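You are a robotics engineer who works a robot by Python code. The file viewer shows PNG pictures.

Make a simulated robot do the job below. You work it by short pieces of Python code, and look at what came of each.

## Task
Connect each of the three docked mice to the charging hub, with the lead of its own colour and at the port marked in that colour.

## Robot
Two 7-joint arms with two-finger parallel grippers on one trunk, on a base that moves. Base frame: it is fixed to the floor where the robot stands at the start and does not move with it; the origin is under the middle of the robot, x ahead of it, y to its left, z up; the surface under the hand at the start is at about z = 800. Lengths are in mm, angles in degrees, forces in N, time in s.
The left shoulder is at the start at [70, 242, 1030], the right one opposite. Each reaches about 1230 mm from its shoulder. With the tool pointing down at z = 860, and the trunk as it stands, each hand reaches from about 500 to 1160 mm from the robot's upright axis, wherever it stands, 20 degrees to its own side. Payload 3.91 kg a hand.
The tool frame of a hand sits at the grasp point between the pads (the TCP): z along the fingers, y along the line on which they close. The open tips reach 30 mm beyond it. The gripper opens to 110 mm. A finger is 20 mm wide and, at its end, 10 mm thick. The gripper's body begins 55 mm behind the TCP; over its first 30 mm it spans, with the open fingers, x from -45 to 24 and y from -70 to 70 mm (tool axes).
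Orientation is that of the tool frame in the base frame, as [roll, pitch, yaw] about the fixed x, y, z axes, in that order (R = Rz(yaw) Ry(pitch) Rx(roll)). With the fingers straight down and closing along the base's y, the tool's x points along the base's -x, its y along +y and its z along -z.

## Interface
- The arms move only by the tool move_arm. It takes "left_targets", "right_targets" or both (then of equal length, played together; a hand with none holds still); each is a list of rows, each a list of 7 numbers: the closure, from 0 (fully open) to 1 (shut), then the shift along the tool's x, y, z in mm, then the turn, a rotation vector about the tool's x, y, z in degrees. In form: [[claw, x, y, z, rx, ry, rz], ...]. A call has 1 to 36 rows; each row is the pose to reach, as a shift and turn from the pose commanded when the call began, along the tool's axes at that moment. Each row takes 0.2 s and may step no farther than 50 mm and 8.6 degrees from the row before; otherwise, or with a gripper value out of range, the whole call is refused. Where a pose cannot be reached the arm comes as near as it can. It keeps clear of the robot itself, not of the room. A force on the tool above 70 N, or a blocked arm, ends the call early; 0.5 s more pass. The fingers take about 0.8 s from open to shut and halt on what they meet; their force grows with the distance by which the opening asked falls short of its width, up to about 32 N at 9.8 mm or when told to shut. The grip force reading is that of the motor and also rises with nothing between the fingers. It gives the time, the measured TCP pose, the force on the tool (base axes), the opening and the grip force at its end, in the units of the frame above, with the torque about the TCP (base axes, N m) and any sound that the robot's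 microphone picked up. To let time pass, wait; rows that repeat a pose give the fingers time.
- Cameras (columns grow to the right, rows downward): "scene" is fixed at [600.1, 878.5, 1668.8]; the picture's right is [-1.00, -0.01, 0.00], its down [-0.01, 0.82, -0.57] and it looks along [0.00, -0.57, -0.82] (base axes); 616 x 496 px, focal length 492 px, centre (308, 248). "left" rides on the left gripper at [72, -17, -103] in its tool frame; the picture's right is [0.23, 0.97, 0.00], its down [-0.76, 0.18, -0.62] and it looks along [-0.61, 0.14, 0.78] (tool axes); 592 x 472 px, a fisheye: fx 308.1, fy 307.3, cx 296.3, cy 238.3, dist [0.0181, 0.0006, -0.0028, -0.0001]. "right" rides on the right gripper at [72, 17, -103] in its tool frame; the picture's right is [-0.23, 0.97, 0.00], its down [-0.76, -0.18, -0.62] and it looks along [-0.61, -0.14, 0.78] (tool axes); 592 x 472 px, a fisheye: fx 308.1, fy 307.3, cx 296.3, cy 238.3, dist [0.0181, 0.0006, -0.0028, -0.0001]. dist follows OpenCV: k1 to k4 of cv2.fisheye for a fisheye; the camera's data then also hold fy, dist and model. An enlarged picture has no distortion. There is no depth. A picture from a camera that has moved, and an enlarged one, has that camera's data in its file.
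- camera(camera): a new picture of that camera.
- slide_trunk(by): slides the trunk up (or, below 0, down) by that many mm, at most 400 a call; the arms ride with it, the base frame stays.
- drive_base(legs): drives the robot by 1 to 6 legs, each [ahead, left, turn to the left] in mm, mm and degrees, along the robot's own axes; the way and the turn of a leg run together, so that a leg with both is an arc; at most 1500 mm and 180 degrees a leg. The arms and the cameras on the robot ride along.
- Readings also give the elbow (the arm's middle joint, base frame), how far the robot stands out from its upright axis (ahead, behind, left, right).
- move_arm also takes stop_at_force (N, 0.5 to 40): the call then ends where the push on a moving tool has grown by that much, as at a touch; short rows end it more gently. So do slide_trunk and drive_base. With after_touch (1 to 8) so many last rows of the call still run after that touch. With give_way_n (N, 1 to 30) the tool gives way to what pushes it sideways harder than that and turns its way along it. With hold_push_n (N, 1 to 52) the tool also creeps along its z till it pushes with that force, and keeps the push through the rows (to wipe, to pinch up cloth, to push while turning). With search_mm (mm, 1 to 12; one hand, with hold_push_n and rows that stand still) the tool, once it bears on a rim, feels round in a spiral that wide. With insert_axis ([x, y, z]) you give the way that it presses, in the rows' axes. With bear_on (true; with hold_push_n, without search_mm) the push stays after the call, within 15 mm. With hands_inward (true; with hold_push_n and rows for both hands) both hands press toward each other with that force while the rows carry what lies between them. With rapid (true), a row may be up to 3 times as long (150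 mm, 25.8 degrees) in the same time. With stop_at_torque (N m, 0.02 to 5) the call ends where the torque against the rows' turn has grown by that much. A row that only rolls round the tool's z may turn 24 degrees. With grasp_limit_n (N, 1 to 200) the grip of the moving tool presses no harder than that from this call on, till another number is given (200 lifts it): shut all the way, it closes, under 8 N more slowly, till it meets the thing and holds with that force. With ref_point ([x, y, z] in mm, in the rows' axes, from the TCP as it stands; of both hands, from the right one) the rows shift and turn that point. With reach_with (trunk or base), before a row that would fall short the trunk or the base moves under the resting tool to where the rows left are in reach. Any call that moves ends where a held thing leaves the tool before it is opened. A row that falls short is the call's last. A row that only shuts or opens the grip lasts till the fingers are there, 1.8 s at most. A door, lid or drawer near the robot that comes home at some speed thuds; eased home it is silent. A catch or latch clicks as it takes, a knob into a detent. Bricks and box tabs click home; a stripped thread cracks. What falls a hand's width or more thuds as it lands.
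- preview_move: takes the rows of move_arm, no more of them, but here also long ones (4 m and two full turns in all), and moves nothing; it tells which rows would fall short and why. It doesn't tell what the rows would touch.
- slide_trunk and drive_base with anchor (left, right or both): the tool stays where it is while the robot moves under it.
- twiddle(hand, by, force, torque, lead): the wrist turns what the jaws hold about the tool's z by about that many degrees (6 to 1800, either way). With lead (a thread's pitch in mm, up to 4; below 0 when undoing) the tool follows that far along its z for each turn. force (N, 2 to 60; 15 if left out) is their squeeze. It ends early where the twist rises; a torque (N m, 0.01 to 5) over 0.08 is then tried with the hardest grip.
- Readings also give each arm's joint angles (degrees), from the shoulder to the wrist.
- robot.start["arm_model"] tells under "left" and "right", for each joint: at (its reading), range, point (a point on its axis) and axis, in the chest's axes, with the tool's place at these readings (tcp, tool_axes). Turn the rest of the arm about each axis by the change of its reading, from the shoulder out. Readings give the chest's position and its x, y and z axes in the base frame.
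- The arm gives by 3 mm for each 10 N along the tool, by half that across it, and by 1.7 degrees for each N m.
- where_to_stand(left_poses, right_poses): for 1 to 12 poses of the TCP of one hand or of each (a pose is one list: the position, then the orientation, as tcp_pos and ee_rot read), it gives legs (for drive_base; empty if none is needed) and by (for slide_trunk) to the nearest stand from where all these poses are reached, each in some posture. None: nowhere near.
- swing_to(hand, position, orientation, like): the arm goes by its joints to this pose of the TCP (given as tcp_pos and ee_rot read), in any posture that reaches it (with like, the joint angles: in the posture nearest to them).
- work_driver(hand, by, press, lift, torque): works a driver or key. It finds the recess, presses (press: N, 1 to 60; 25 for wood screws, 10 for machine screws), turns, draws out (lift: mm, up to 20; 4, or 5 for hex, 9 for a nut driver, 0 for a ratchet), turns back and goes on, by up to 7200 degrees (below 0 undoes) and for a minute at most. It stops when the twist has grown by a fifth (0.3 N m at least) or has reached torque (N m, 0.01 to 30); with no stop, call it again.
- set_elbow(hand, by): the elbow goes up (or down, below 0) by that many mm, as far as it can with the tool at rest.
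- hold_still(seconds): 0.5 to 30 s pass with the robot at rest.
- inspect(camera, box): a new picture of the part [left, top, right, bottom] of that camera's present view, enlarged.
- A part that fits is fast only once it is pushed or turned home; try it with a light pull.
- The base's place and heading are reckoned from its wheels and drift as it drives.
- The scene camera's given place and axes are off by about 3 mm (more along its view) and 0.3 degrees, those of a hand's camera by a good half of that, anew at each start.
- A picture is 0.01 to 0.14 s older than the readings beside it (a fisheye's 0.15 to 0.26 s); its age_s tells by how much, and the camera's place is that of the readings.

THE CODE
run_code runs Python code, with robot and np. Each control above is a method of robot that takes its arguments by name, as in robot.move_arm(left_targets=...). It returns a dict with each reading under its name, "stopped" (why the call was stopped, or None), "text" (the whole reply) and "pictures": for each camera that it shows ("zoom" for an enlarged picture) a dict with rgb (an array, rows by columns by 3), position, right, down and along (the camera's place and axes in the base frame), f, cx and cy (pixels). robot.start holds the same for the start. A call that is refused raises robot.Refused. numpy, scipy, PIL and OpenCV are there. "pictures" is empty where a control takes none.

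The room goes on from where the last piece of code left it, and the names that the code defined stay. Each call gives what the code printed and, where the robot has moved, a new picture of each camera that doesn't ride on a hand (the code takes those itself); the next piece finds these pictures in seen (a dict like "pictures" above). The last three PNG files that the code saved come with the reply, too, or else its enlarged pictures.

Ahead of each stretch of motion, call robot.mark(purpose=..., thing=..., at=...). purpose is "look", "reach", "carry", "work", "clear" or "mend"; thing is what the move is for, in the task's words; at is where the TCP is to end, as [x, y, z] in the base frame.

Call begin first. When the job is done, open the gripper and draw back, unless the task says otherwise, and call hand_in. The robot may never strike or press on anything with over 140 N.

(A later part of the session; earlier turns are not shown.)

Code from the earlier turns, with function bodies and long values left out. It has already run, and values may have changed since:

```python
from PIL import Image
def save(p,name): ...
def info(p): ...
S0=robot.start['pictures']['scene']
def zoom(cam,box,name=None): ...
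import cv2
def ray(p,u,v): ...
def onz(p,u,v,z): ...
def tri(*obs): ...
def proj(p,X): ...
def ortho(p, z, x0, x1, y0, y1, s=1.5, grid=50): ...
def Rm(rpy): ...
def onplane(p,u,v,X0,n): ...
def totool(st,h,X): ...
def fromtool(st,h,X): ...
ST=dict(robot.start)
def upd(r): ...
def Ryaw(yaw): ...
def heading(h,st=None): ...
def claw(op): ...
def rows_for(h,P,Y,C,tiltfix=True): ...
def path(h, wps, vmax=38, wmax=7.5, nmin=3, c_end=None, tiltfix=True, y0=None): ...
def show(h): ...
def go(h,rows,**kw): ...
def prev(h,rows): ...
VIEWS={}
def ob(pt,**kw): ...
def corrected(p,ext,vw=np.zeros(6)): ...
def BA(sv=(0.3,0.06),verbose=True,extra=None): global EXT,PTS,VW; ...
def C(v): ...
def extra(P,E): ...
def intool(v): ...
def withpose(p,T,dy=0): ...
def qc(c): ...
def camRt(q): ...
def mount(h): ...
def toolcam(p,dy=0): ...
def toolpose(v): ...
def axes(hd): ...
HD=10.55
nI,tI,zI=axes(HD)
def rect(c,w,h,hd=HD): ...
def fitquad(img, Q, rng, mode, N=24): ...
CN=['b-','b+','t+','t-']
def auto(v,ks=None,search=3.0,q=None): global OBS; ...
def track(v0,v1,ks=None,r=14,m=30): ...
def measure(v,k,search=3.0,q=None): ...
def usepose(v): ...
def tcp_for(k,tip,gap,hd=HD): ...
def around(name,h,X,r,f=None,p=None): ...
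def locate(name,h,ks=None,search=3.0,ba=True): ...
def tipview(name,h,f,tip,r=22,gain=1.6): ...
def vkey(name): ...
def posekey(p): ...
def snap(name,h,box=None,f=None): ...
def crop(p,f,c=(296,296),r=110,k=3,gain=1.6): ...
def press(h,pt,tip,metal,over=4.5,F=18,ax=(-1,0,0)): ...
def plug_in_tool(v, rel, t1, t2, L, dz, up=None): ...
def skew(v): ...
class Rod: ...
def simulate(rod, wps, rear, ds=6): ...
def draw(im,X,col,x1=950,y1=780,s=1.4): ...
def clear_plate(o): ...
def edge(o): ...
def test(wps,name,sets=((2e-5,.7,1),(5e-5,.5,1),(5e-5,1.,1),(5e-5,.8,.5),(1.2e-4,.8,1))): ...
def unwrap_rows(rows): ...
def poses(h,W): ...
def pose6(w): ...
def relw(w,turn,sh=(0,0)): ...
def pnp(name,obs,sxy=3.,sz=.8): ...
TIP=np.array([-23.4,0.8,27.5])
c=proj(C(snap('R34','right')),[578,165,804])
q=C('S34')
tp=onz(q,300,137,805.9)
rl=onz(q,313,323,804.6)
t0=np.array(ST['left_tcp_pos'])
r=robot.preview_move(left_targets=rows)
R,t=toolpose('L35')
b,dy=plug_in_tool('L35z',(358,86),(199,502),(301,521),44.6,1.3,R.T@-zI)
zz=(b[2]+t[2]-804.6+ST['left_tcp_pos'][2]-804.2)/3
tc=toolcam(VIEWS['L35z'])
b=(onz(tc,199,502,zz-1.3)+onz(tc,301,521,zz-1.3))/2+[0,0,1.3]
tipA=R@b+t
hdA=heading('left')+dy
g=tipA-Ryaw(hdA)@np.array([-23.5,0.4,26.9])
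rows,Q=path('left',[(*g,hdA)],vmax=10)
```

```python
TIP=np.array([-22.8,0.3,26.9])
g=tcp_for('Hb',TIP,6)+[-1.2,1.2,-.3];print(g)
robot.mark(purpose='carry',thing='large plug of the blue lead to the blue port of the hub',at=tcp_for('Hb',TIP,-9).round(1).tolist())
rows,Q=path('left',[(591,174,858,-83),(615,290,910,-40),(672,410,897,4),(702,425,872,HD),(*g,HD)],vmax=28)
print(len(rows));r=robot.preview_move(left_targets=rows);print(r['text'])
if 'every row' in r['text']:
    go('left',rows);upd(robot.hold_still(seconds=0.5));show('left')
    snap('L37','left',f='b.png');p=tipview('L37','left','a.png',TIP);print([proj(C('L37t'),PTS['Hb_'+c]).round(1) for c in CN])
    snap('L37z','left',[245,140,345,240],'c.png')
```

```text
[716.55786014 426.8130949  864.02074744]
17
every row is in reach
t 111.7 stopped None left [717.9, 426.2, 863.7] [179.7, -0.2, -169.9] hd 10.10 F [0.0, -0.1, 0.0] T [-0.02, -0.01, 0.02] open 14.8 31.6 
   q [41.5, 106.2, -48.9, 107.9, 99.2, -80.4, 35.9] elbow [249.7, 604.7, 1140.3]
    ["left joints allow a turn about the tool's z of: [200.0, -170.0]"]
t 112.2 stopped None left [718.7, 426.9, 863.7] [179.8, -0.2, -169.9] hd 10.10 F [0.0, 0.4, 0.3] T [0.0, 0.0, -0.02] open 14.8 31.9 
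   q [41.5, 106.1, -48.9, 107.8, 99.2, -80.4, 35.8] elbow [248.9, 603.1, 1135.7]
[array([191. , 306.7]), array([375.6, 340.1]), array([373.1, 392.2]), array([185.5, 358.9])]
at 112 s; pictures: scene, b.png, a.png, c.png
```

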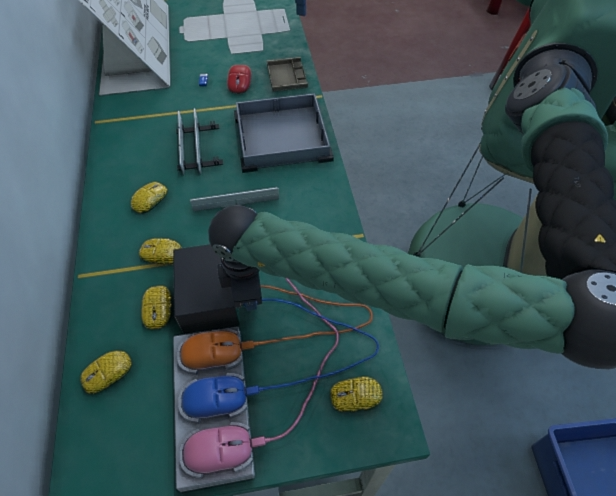

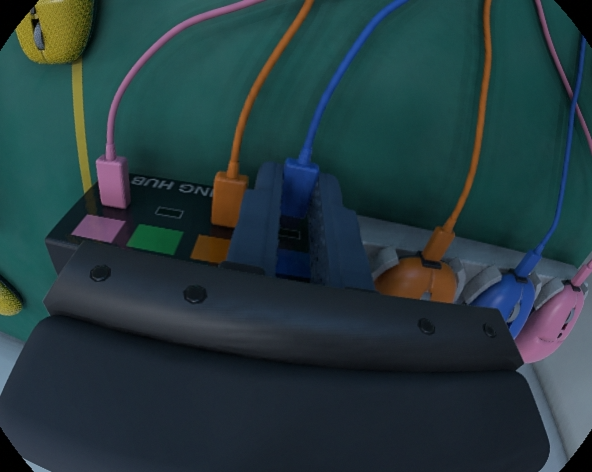

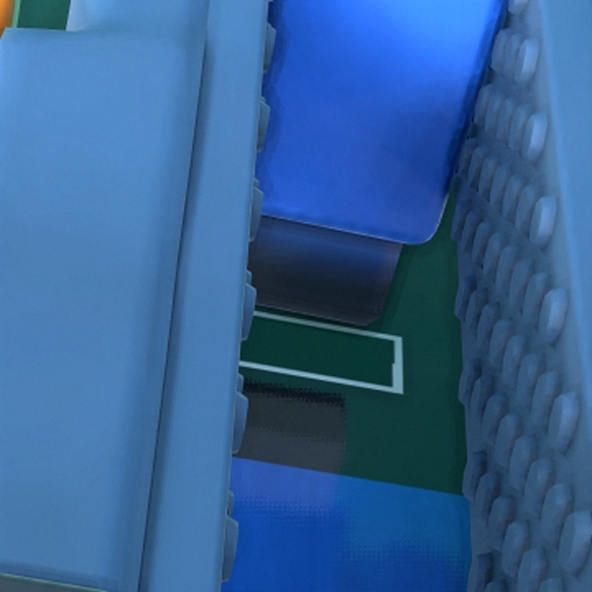

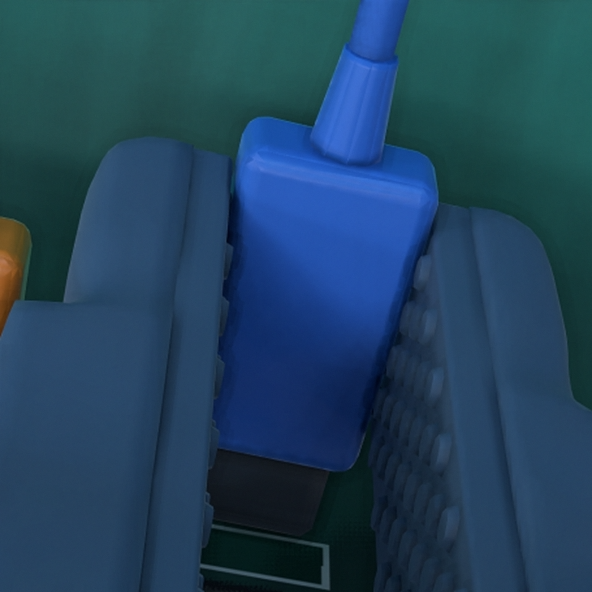

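```python
snap('L37h','left',[62,185,197,270],'a.png')
obs=[('L37t','Hb_b+',398.5,339.5,1),('L37t','Hb_t+',397.5,390,1)]
for k in('Hg','Lg','Lp'):
    m=measure('L37h',k,search=5)
    if m:
        print(k,m[1:],m[0].round(1).tolist());obs+=[('L37h',k+'_'+c,x[0],x[1],.6) for c,x in zip(CN,m[0]) if k+'_'+c in PTS]
R,t=pnp('L37',obs)
pt=R.T@(PTS['Hb']-t);print('port',pt.round(2),(R.T@nI).round(4))
for v,za,pp in(('L13z',27.24,((304,548),(315,537),(328,486),(361,75))),('L18z',26.87,((302,546),(313,535),(327,483),(364,70))),('L37z',26.9,((301,537),(313,526),(329,471),(372,53)))):
    tc=toolcam(VIEWS[v]);e=[onz(tc,u,w,za-dz).round(2) for (u,w),dz in zip(pp,(1.3,2.1,2.15,0))];print(v,[x.tolist() for x in e],round(e[3][0]-e[0][0],2))
```

```text
Hg (0.82, 0.11) [[454.20001220703125, 234.10000610351562], [543.5999755859375, 250.0], [530.2999877929688, 271.79998779296875], [439.1000061035156, 255.89999389648438]]
Lg (0.95, 0.04) [[378.1000061035156, 289.1000061035156], [546.0, 317.3999938964844], [508.5, 393.8999938964844], [322.1000061035156, 364.6000061035156]]
Lp (0.97, 0.05) [[143.5, 249.39999389648438], [320.79998779296875, 279.5], [258.0, 354.5], [59.599998474121094, 323.29998779296875]]
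shift [ 0.58 -1.52  0.17] [ 0.07 -0.   -0.14] [[0.2, -1.1], [-0.5, 0.5], [0.3, 0.2], [0.3, 0.2], [0.4, 0.2], [0.4, 0.2], [0.4, -0.3], [0.2, 0.8], [-0.7, 0.3], [-0.1, -0.1], [-0.2, -0.2], [-0.3, -0.1], [-0.1, -0.4]]
sd [0.21 0.26 0.18]
port [-26.87   1.68  26.75] [-1.      0.0085 -0.003 ]
L13z [[-24.59, 6.09, 25.94], [-22.53, 6.64, 25.14], [-16.67, 6.43, 25.09], [20.09, 0.1, 27.24]] 44.68
L18z [[-24.13, 5.79, 25.57], [-22.07, 6.34, 24.77], [-16.12, 6.2, 24.72], [20.67, 0.18, 26.87]] 44.8
L37z [[-23.16, 5.47, 25.6], [-21.1, 6.11, 24.8], [-14.84, 6.07, 24.75], [22.1, 0.44, 26.9]] 45.26
at 112 s; pictures: a.png
```

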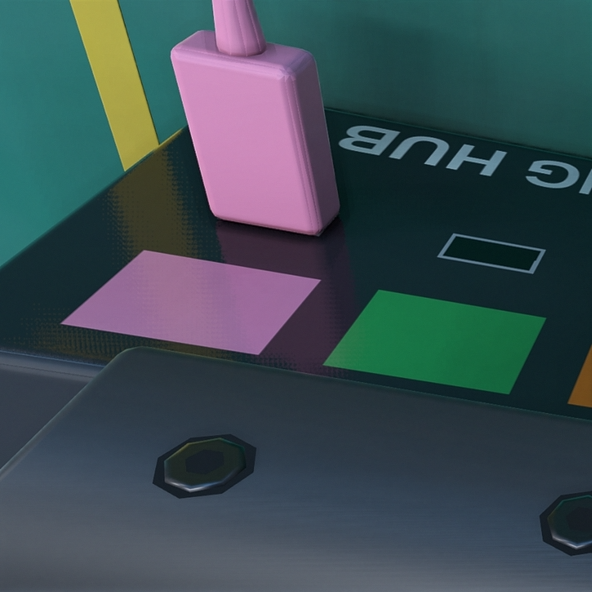

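```python
TIP=np.array([-22.8,0.1,26.4])
robot.mark(purpose='work',thing='press the blue plug home in the hub',at=(t+nI*12.9).round(1).tolist())
gap=TIP[0]-pt[0];tot=gap+8.8+5;dy=pt[1]-TIP[1]-.32;dz=pt[2]-TIP[2]
xs=[gap*.15,gap*.35,gap*.65,gap]+list(np.linspace(gap,tot,11)[1:])
rows=[[1,-x,dy*min(1,.6+.4*i)+.0085*(x-gap),dz*min(1,.6+.4*i),0,0,-.8*min(1,.6+.4*i)] for i,x in enumerate(xs)]
go('left',rows+[rows[-1]]*3,stop_at_force=18)
snap('L38','left',f='b.png');p=tipview('L38','left','a.png',TIP)
snap('L38h','left',[45,165,197,270]);obs=[]
for k in('Hg','Lg','Lp'):
    m=measure('L38h',k,search=5)
    if m: obs+=[('L38h',k+'_'+c,x[0],x[1],.6) for c,x in zip(CN,m[0]) if k+'_'+c in PTS]
R,t=pnp('L38',obs);print('port',(R.T@(PTS['Hb']-t)).round(2))
```

```text
t 115.7 stopped None left [731.9, 430.5, 863.8] [180.0, -0.7, -168.8] hd 11.20 F [-15.1, -1.9, 4.3] T [-0.03, 0.31, 0.01] open 14.8 32.2 
   q [41.1, 104.3, -47.6, 105.4, 98.9, -82.2, 35.9] elbow [263.8, 603.6, 1125.8]
    ["left joints allow a turn about the tool's z of: [200.0, -130.0]", 'heard: snap']
shift [ 0.26 -2.59 -0.23] [ 0.07 -0.   -0.14] [[0.1, 0.1], [0.0, 0.0], [0.1, -0.1], [0.2, 0.1], [0.4, -0.3], [0.0, 0.5], [-0.5, -0.1], [-0.0, 0.2], [-0.1, -0.1], [-0.3, -0.2], [0.1, -0.1]]
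sd [0.27 0.29 0.23]
port [-13.51   0.11  26.61]
at 116 s; pictures: scene, b.png, a.png
```

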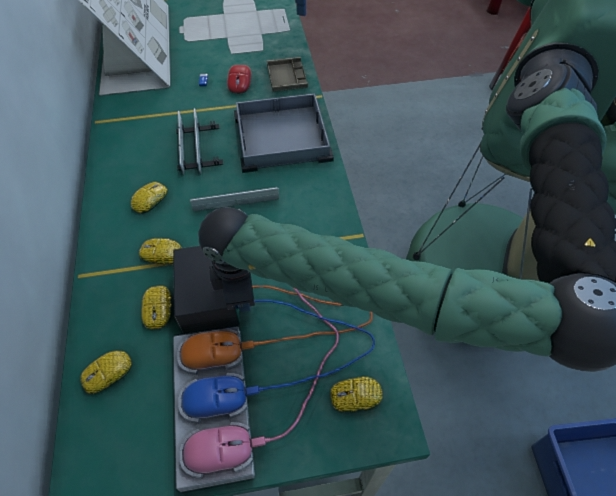

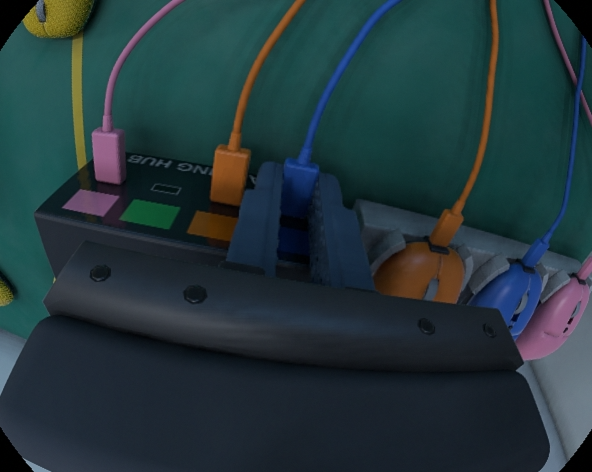

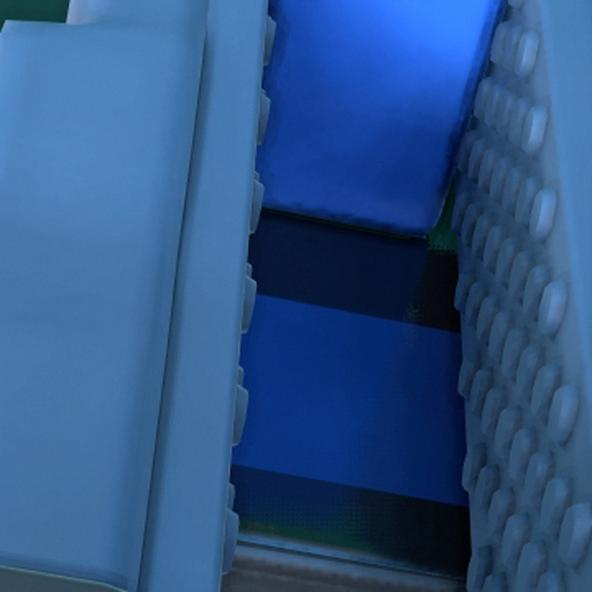

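```python
go('left',[[1,2.9,0.1,-0.4,0,0,0]]+[[1,5.9,0.2,-0.7,0,0,0]]*4)
snap('L39','left');p=tipview('L39','left','a.png',TIP)
```

```text
t 116.8 stopped None left [731.4, 430.4, 863.5] [180.0, 0.3, -168.8] hd 11.20 F [6.6, 1.0, 0.2] T [0.08, -0.14, 0.03] open 14.8 32.1 
   q [41.3, 105.1, -48.1, 106.2, 98.7, -80.8, 36.2] elbow [257.6, 601.8, 1129.0]
    ["left joints allow a turn about the tool's z of: [200.0, -130.0]"]
at 117 s; pictures: scene, a.png
```

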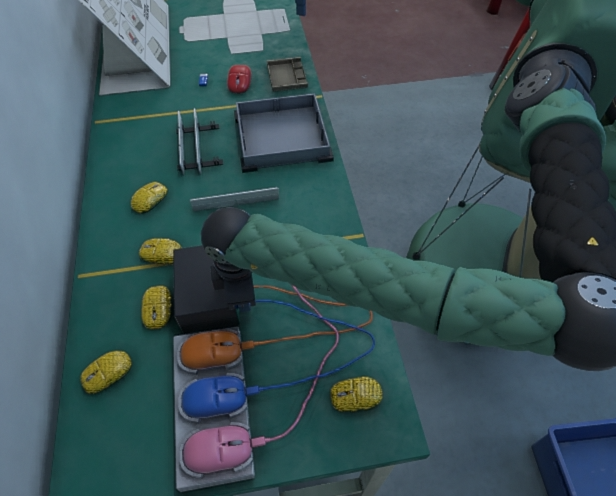

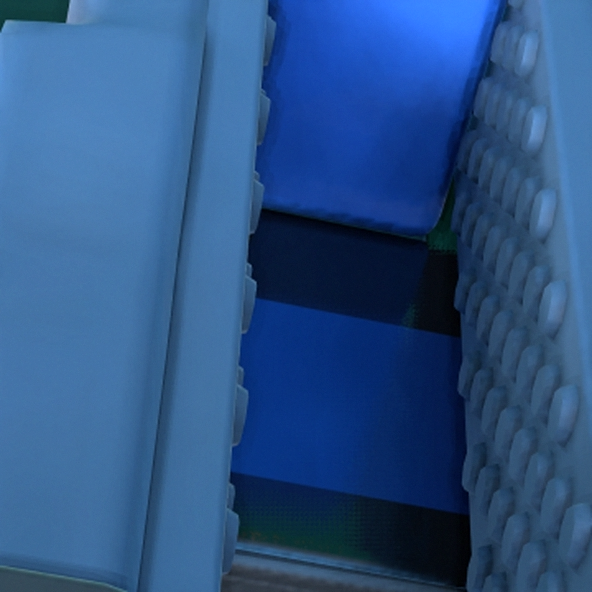

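```python
robot.mark(purpose='clear',thing='large plug of the blue lead',at=[560,520,1030])
go('left',[[1,-1.7,0,0,0,0,0],[claw(21),-1.7,0,0,0,0,0],[claw(21),-1.7,0,0,0,0,0],[claw(21),-1.7,0,0,0,0,0]])
t0=np.array(ST['left_tcp_pos'])
rows,Q=path('left',[(t0[0]-3,t0[1]-.5,t0[2]+20,11),(690,440,935,11),(560,520,1030,11)],vmax=30)
for r,q in zip(rows,Q): r[0]=float(np.interp(q[2],[905,1000],[claw(21),0]))
print(len(rows));go('left',rows);upd(robot.hold_still(seconds=1.0))
snap('L40','left',f='a.png');snap('S40','scene',[215,240,300,325],'b.png');snap('S41','scene',[200,325,320,465],'c.png')
```

```text
t 117.9 stopped None left [731.4, 430.5, 863.5] [179.9, -0.2, -168.8] hd 11.20 F [0.2, -0.1, 0.0] T [0.02, 0.01, -0.02] open 21.0 0.1 
   q [41.2, 104.7, -47.8, 105.9, 98.9, -81.5, 36.1] elbow [261.3, 602.2, 1130.5]
    ["left joints allow a turn about the tool's z of: [200.0, -130.0]"]
11
t 120.6 stopped None left [560.7, 520.8, 1029.6] [179.9, 0.0, -169.2] hd 10.80 F [0.2, 0.0, 1.6] T [-0.01, -0.01, 0.0] open 109.8 0.1 
   q [53.7, 128.4, -53.2, 113.2, 112.2, -87.3, 22.4] elbow [55.2, 583.4, 1235.4]
    ["left joints allow a turn about the tool's z of: [200.0, -170.0]"]
at 122 s; pictures: scene, a.png, b.png, c.png
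```

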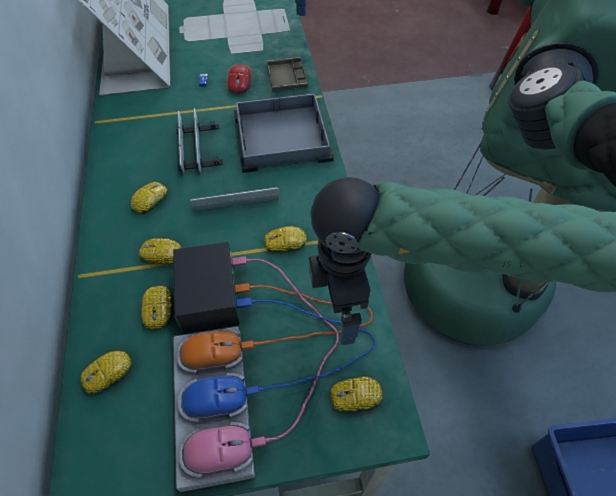

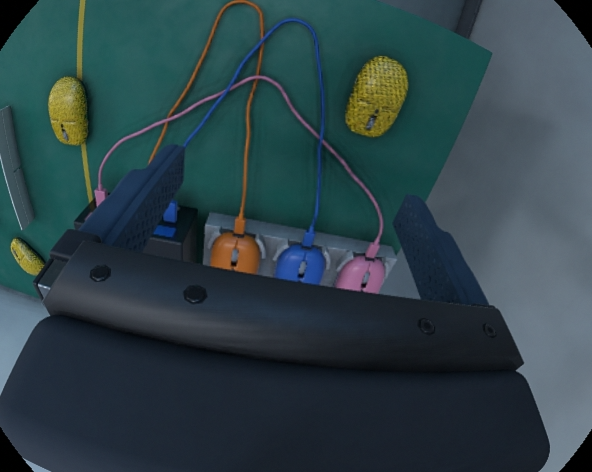

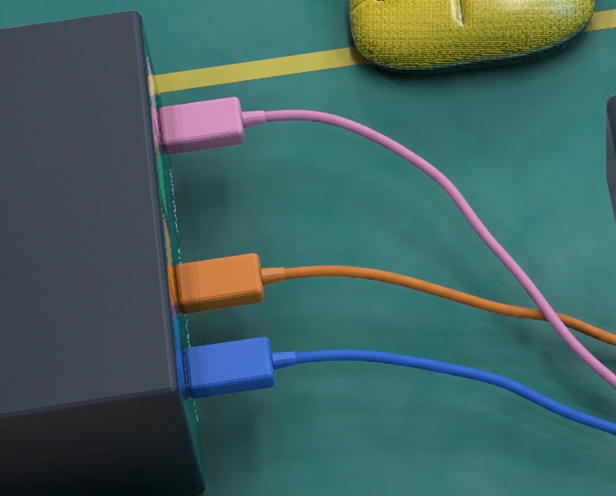

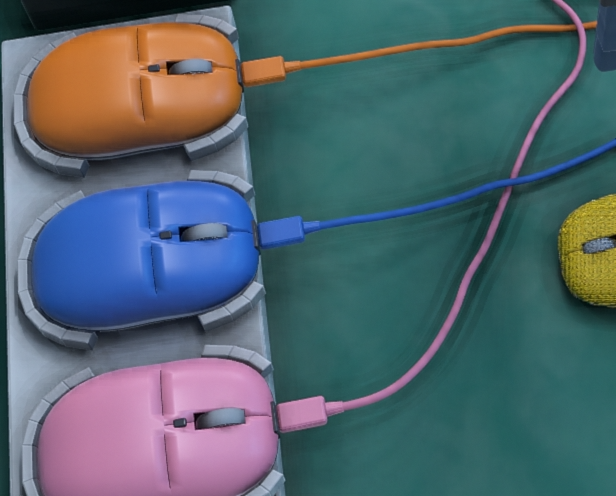

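```python
S1=robot.camera(camera='scene')['pictures']['scene']
a=S0['rgb'].astype(float);b=S1['rgb'].astype(float);b=b*a[:,:200].mean((0,1))/b[:,:200].mean((0,1))
dif=np.clip(abs(a-b)*3,0,255)
Image.fromarray(cv2.resize(np.concatenate([a[:,50:440],np.clip(b[:,50:440],0,255),dif[:,50:440]],1).astype(np.uint8),None,fx=1.4,fy=1.4)).save('a.png')
snap('L40m','left',[205,195,405,285],'b.png')
```

```text
at 122 s; pictures: a.png, b.png
```

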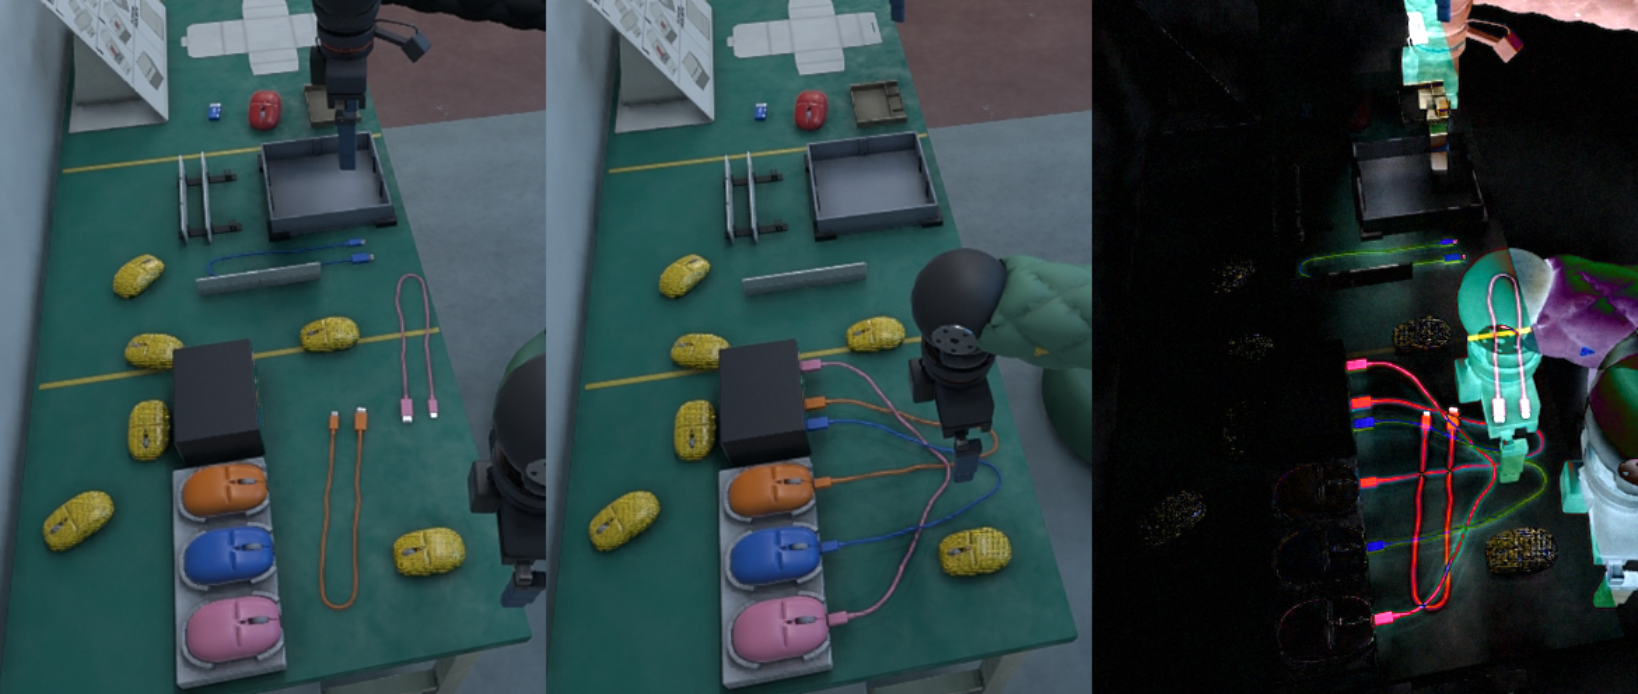

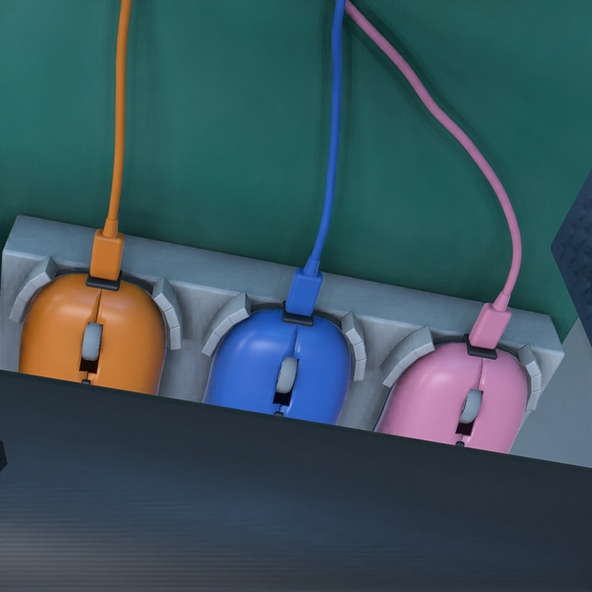

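Request:
hand_in()

```text
Handed in.
```

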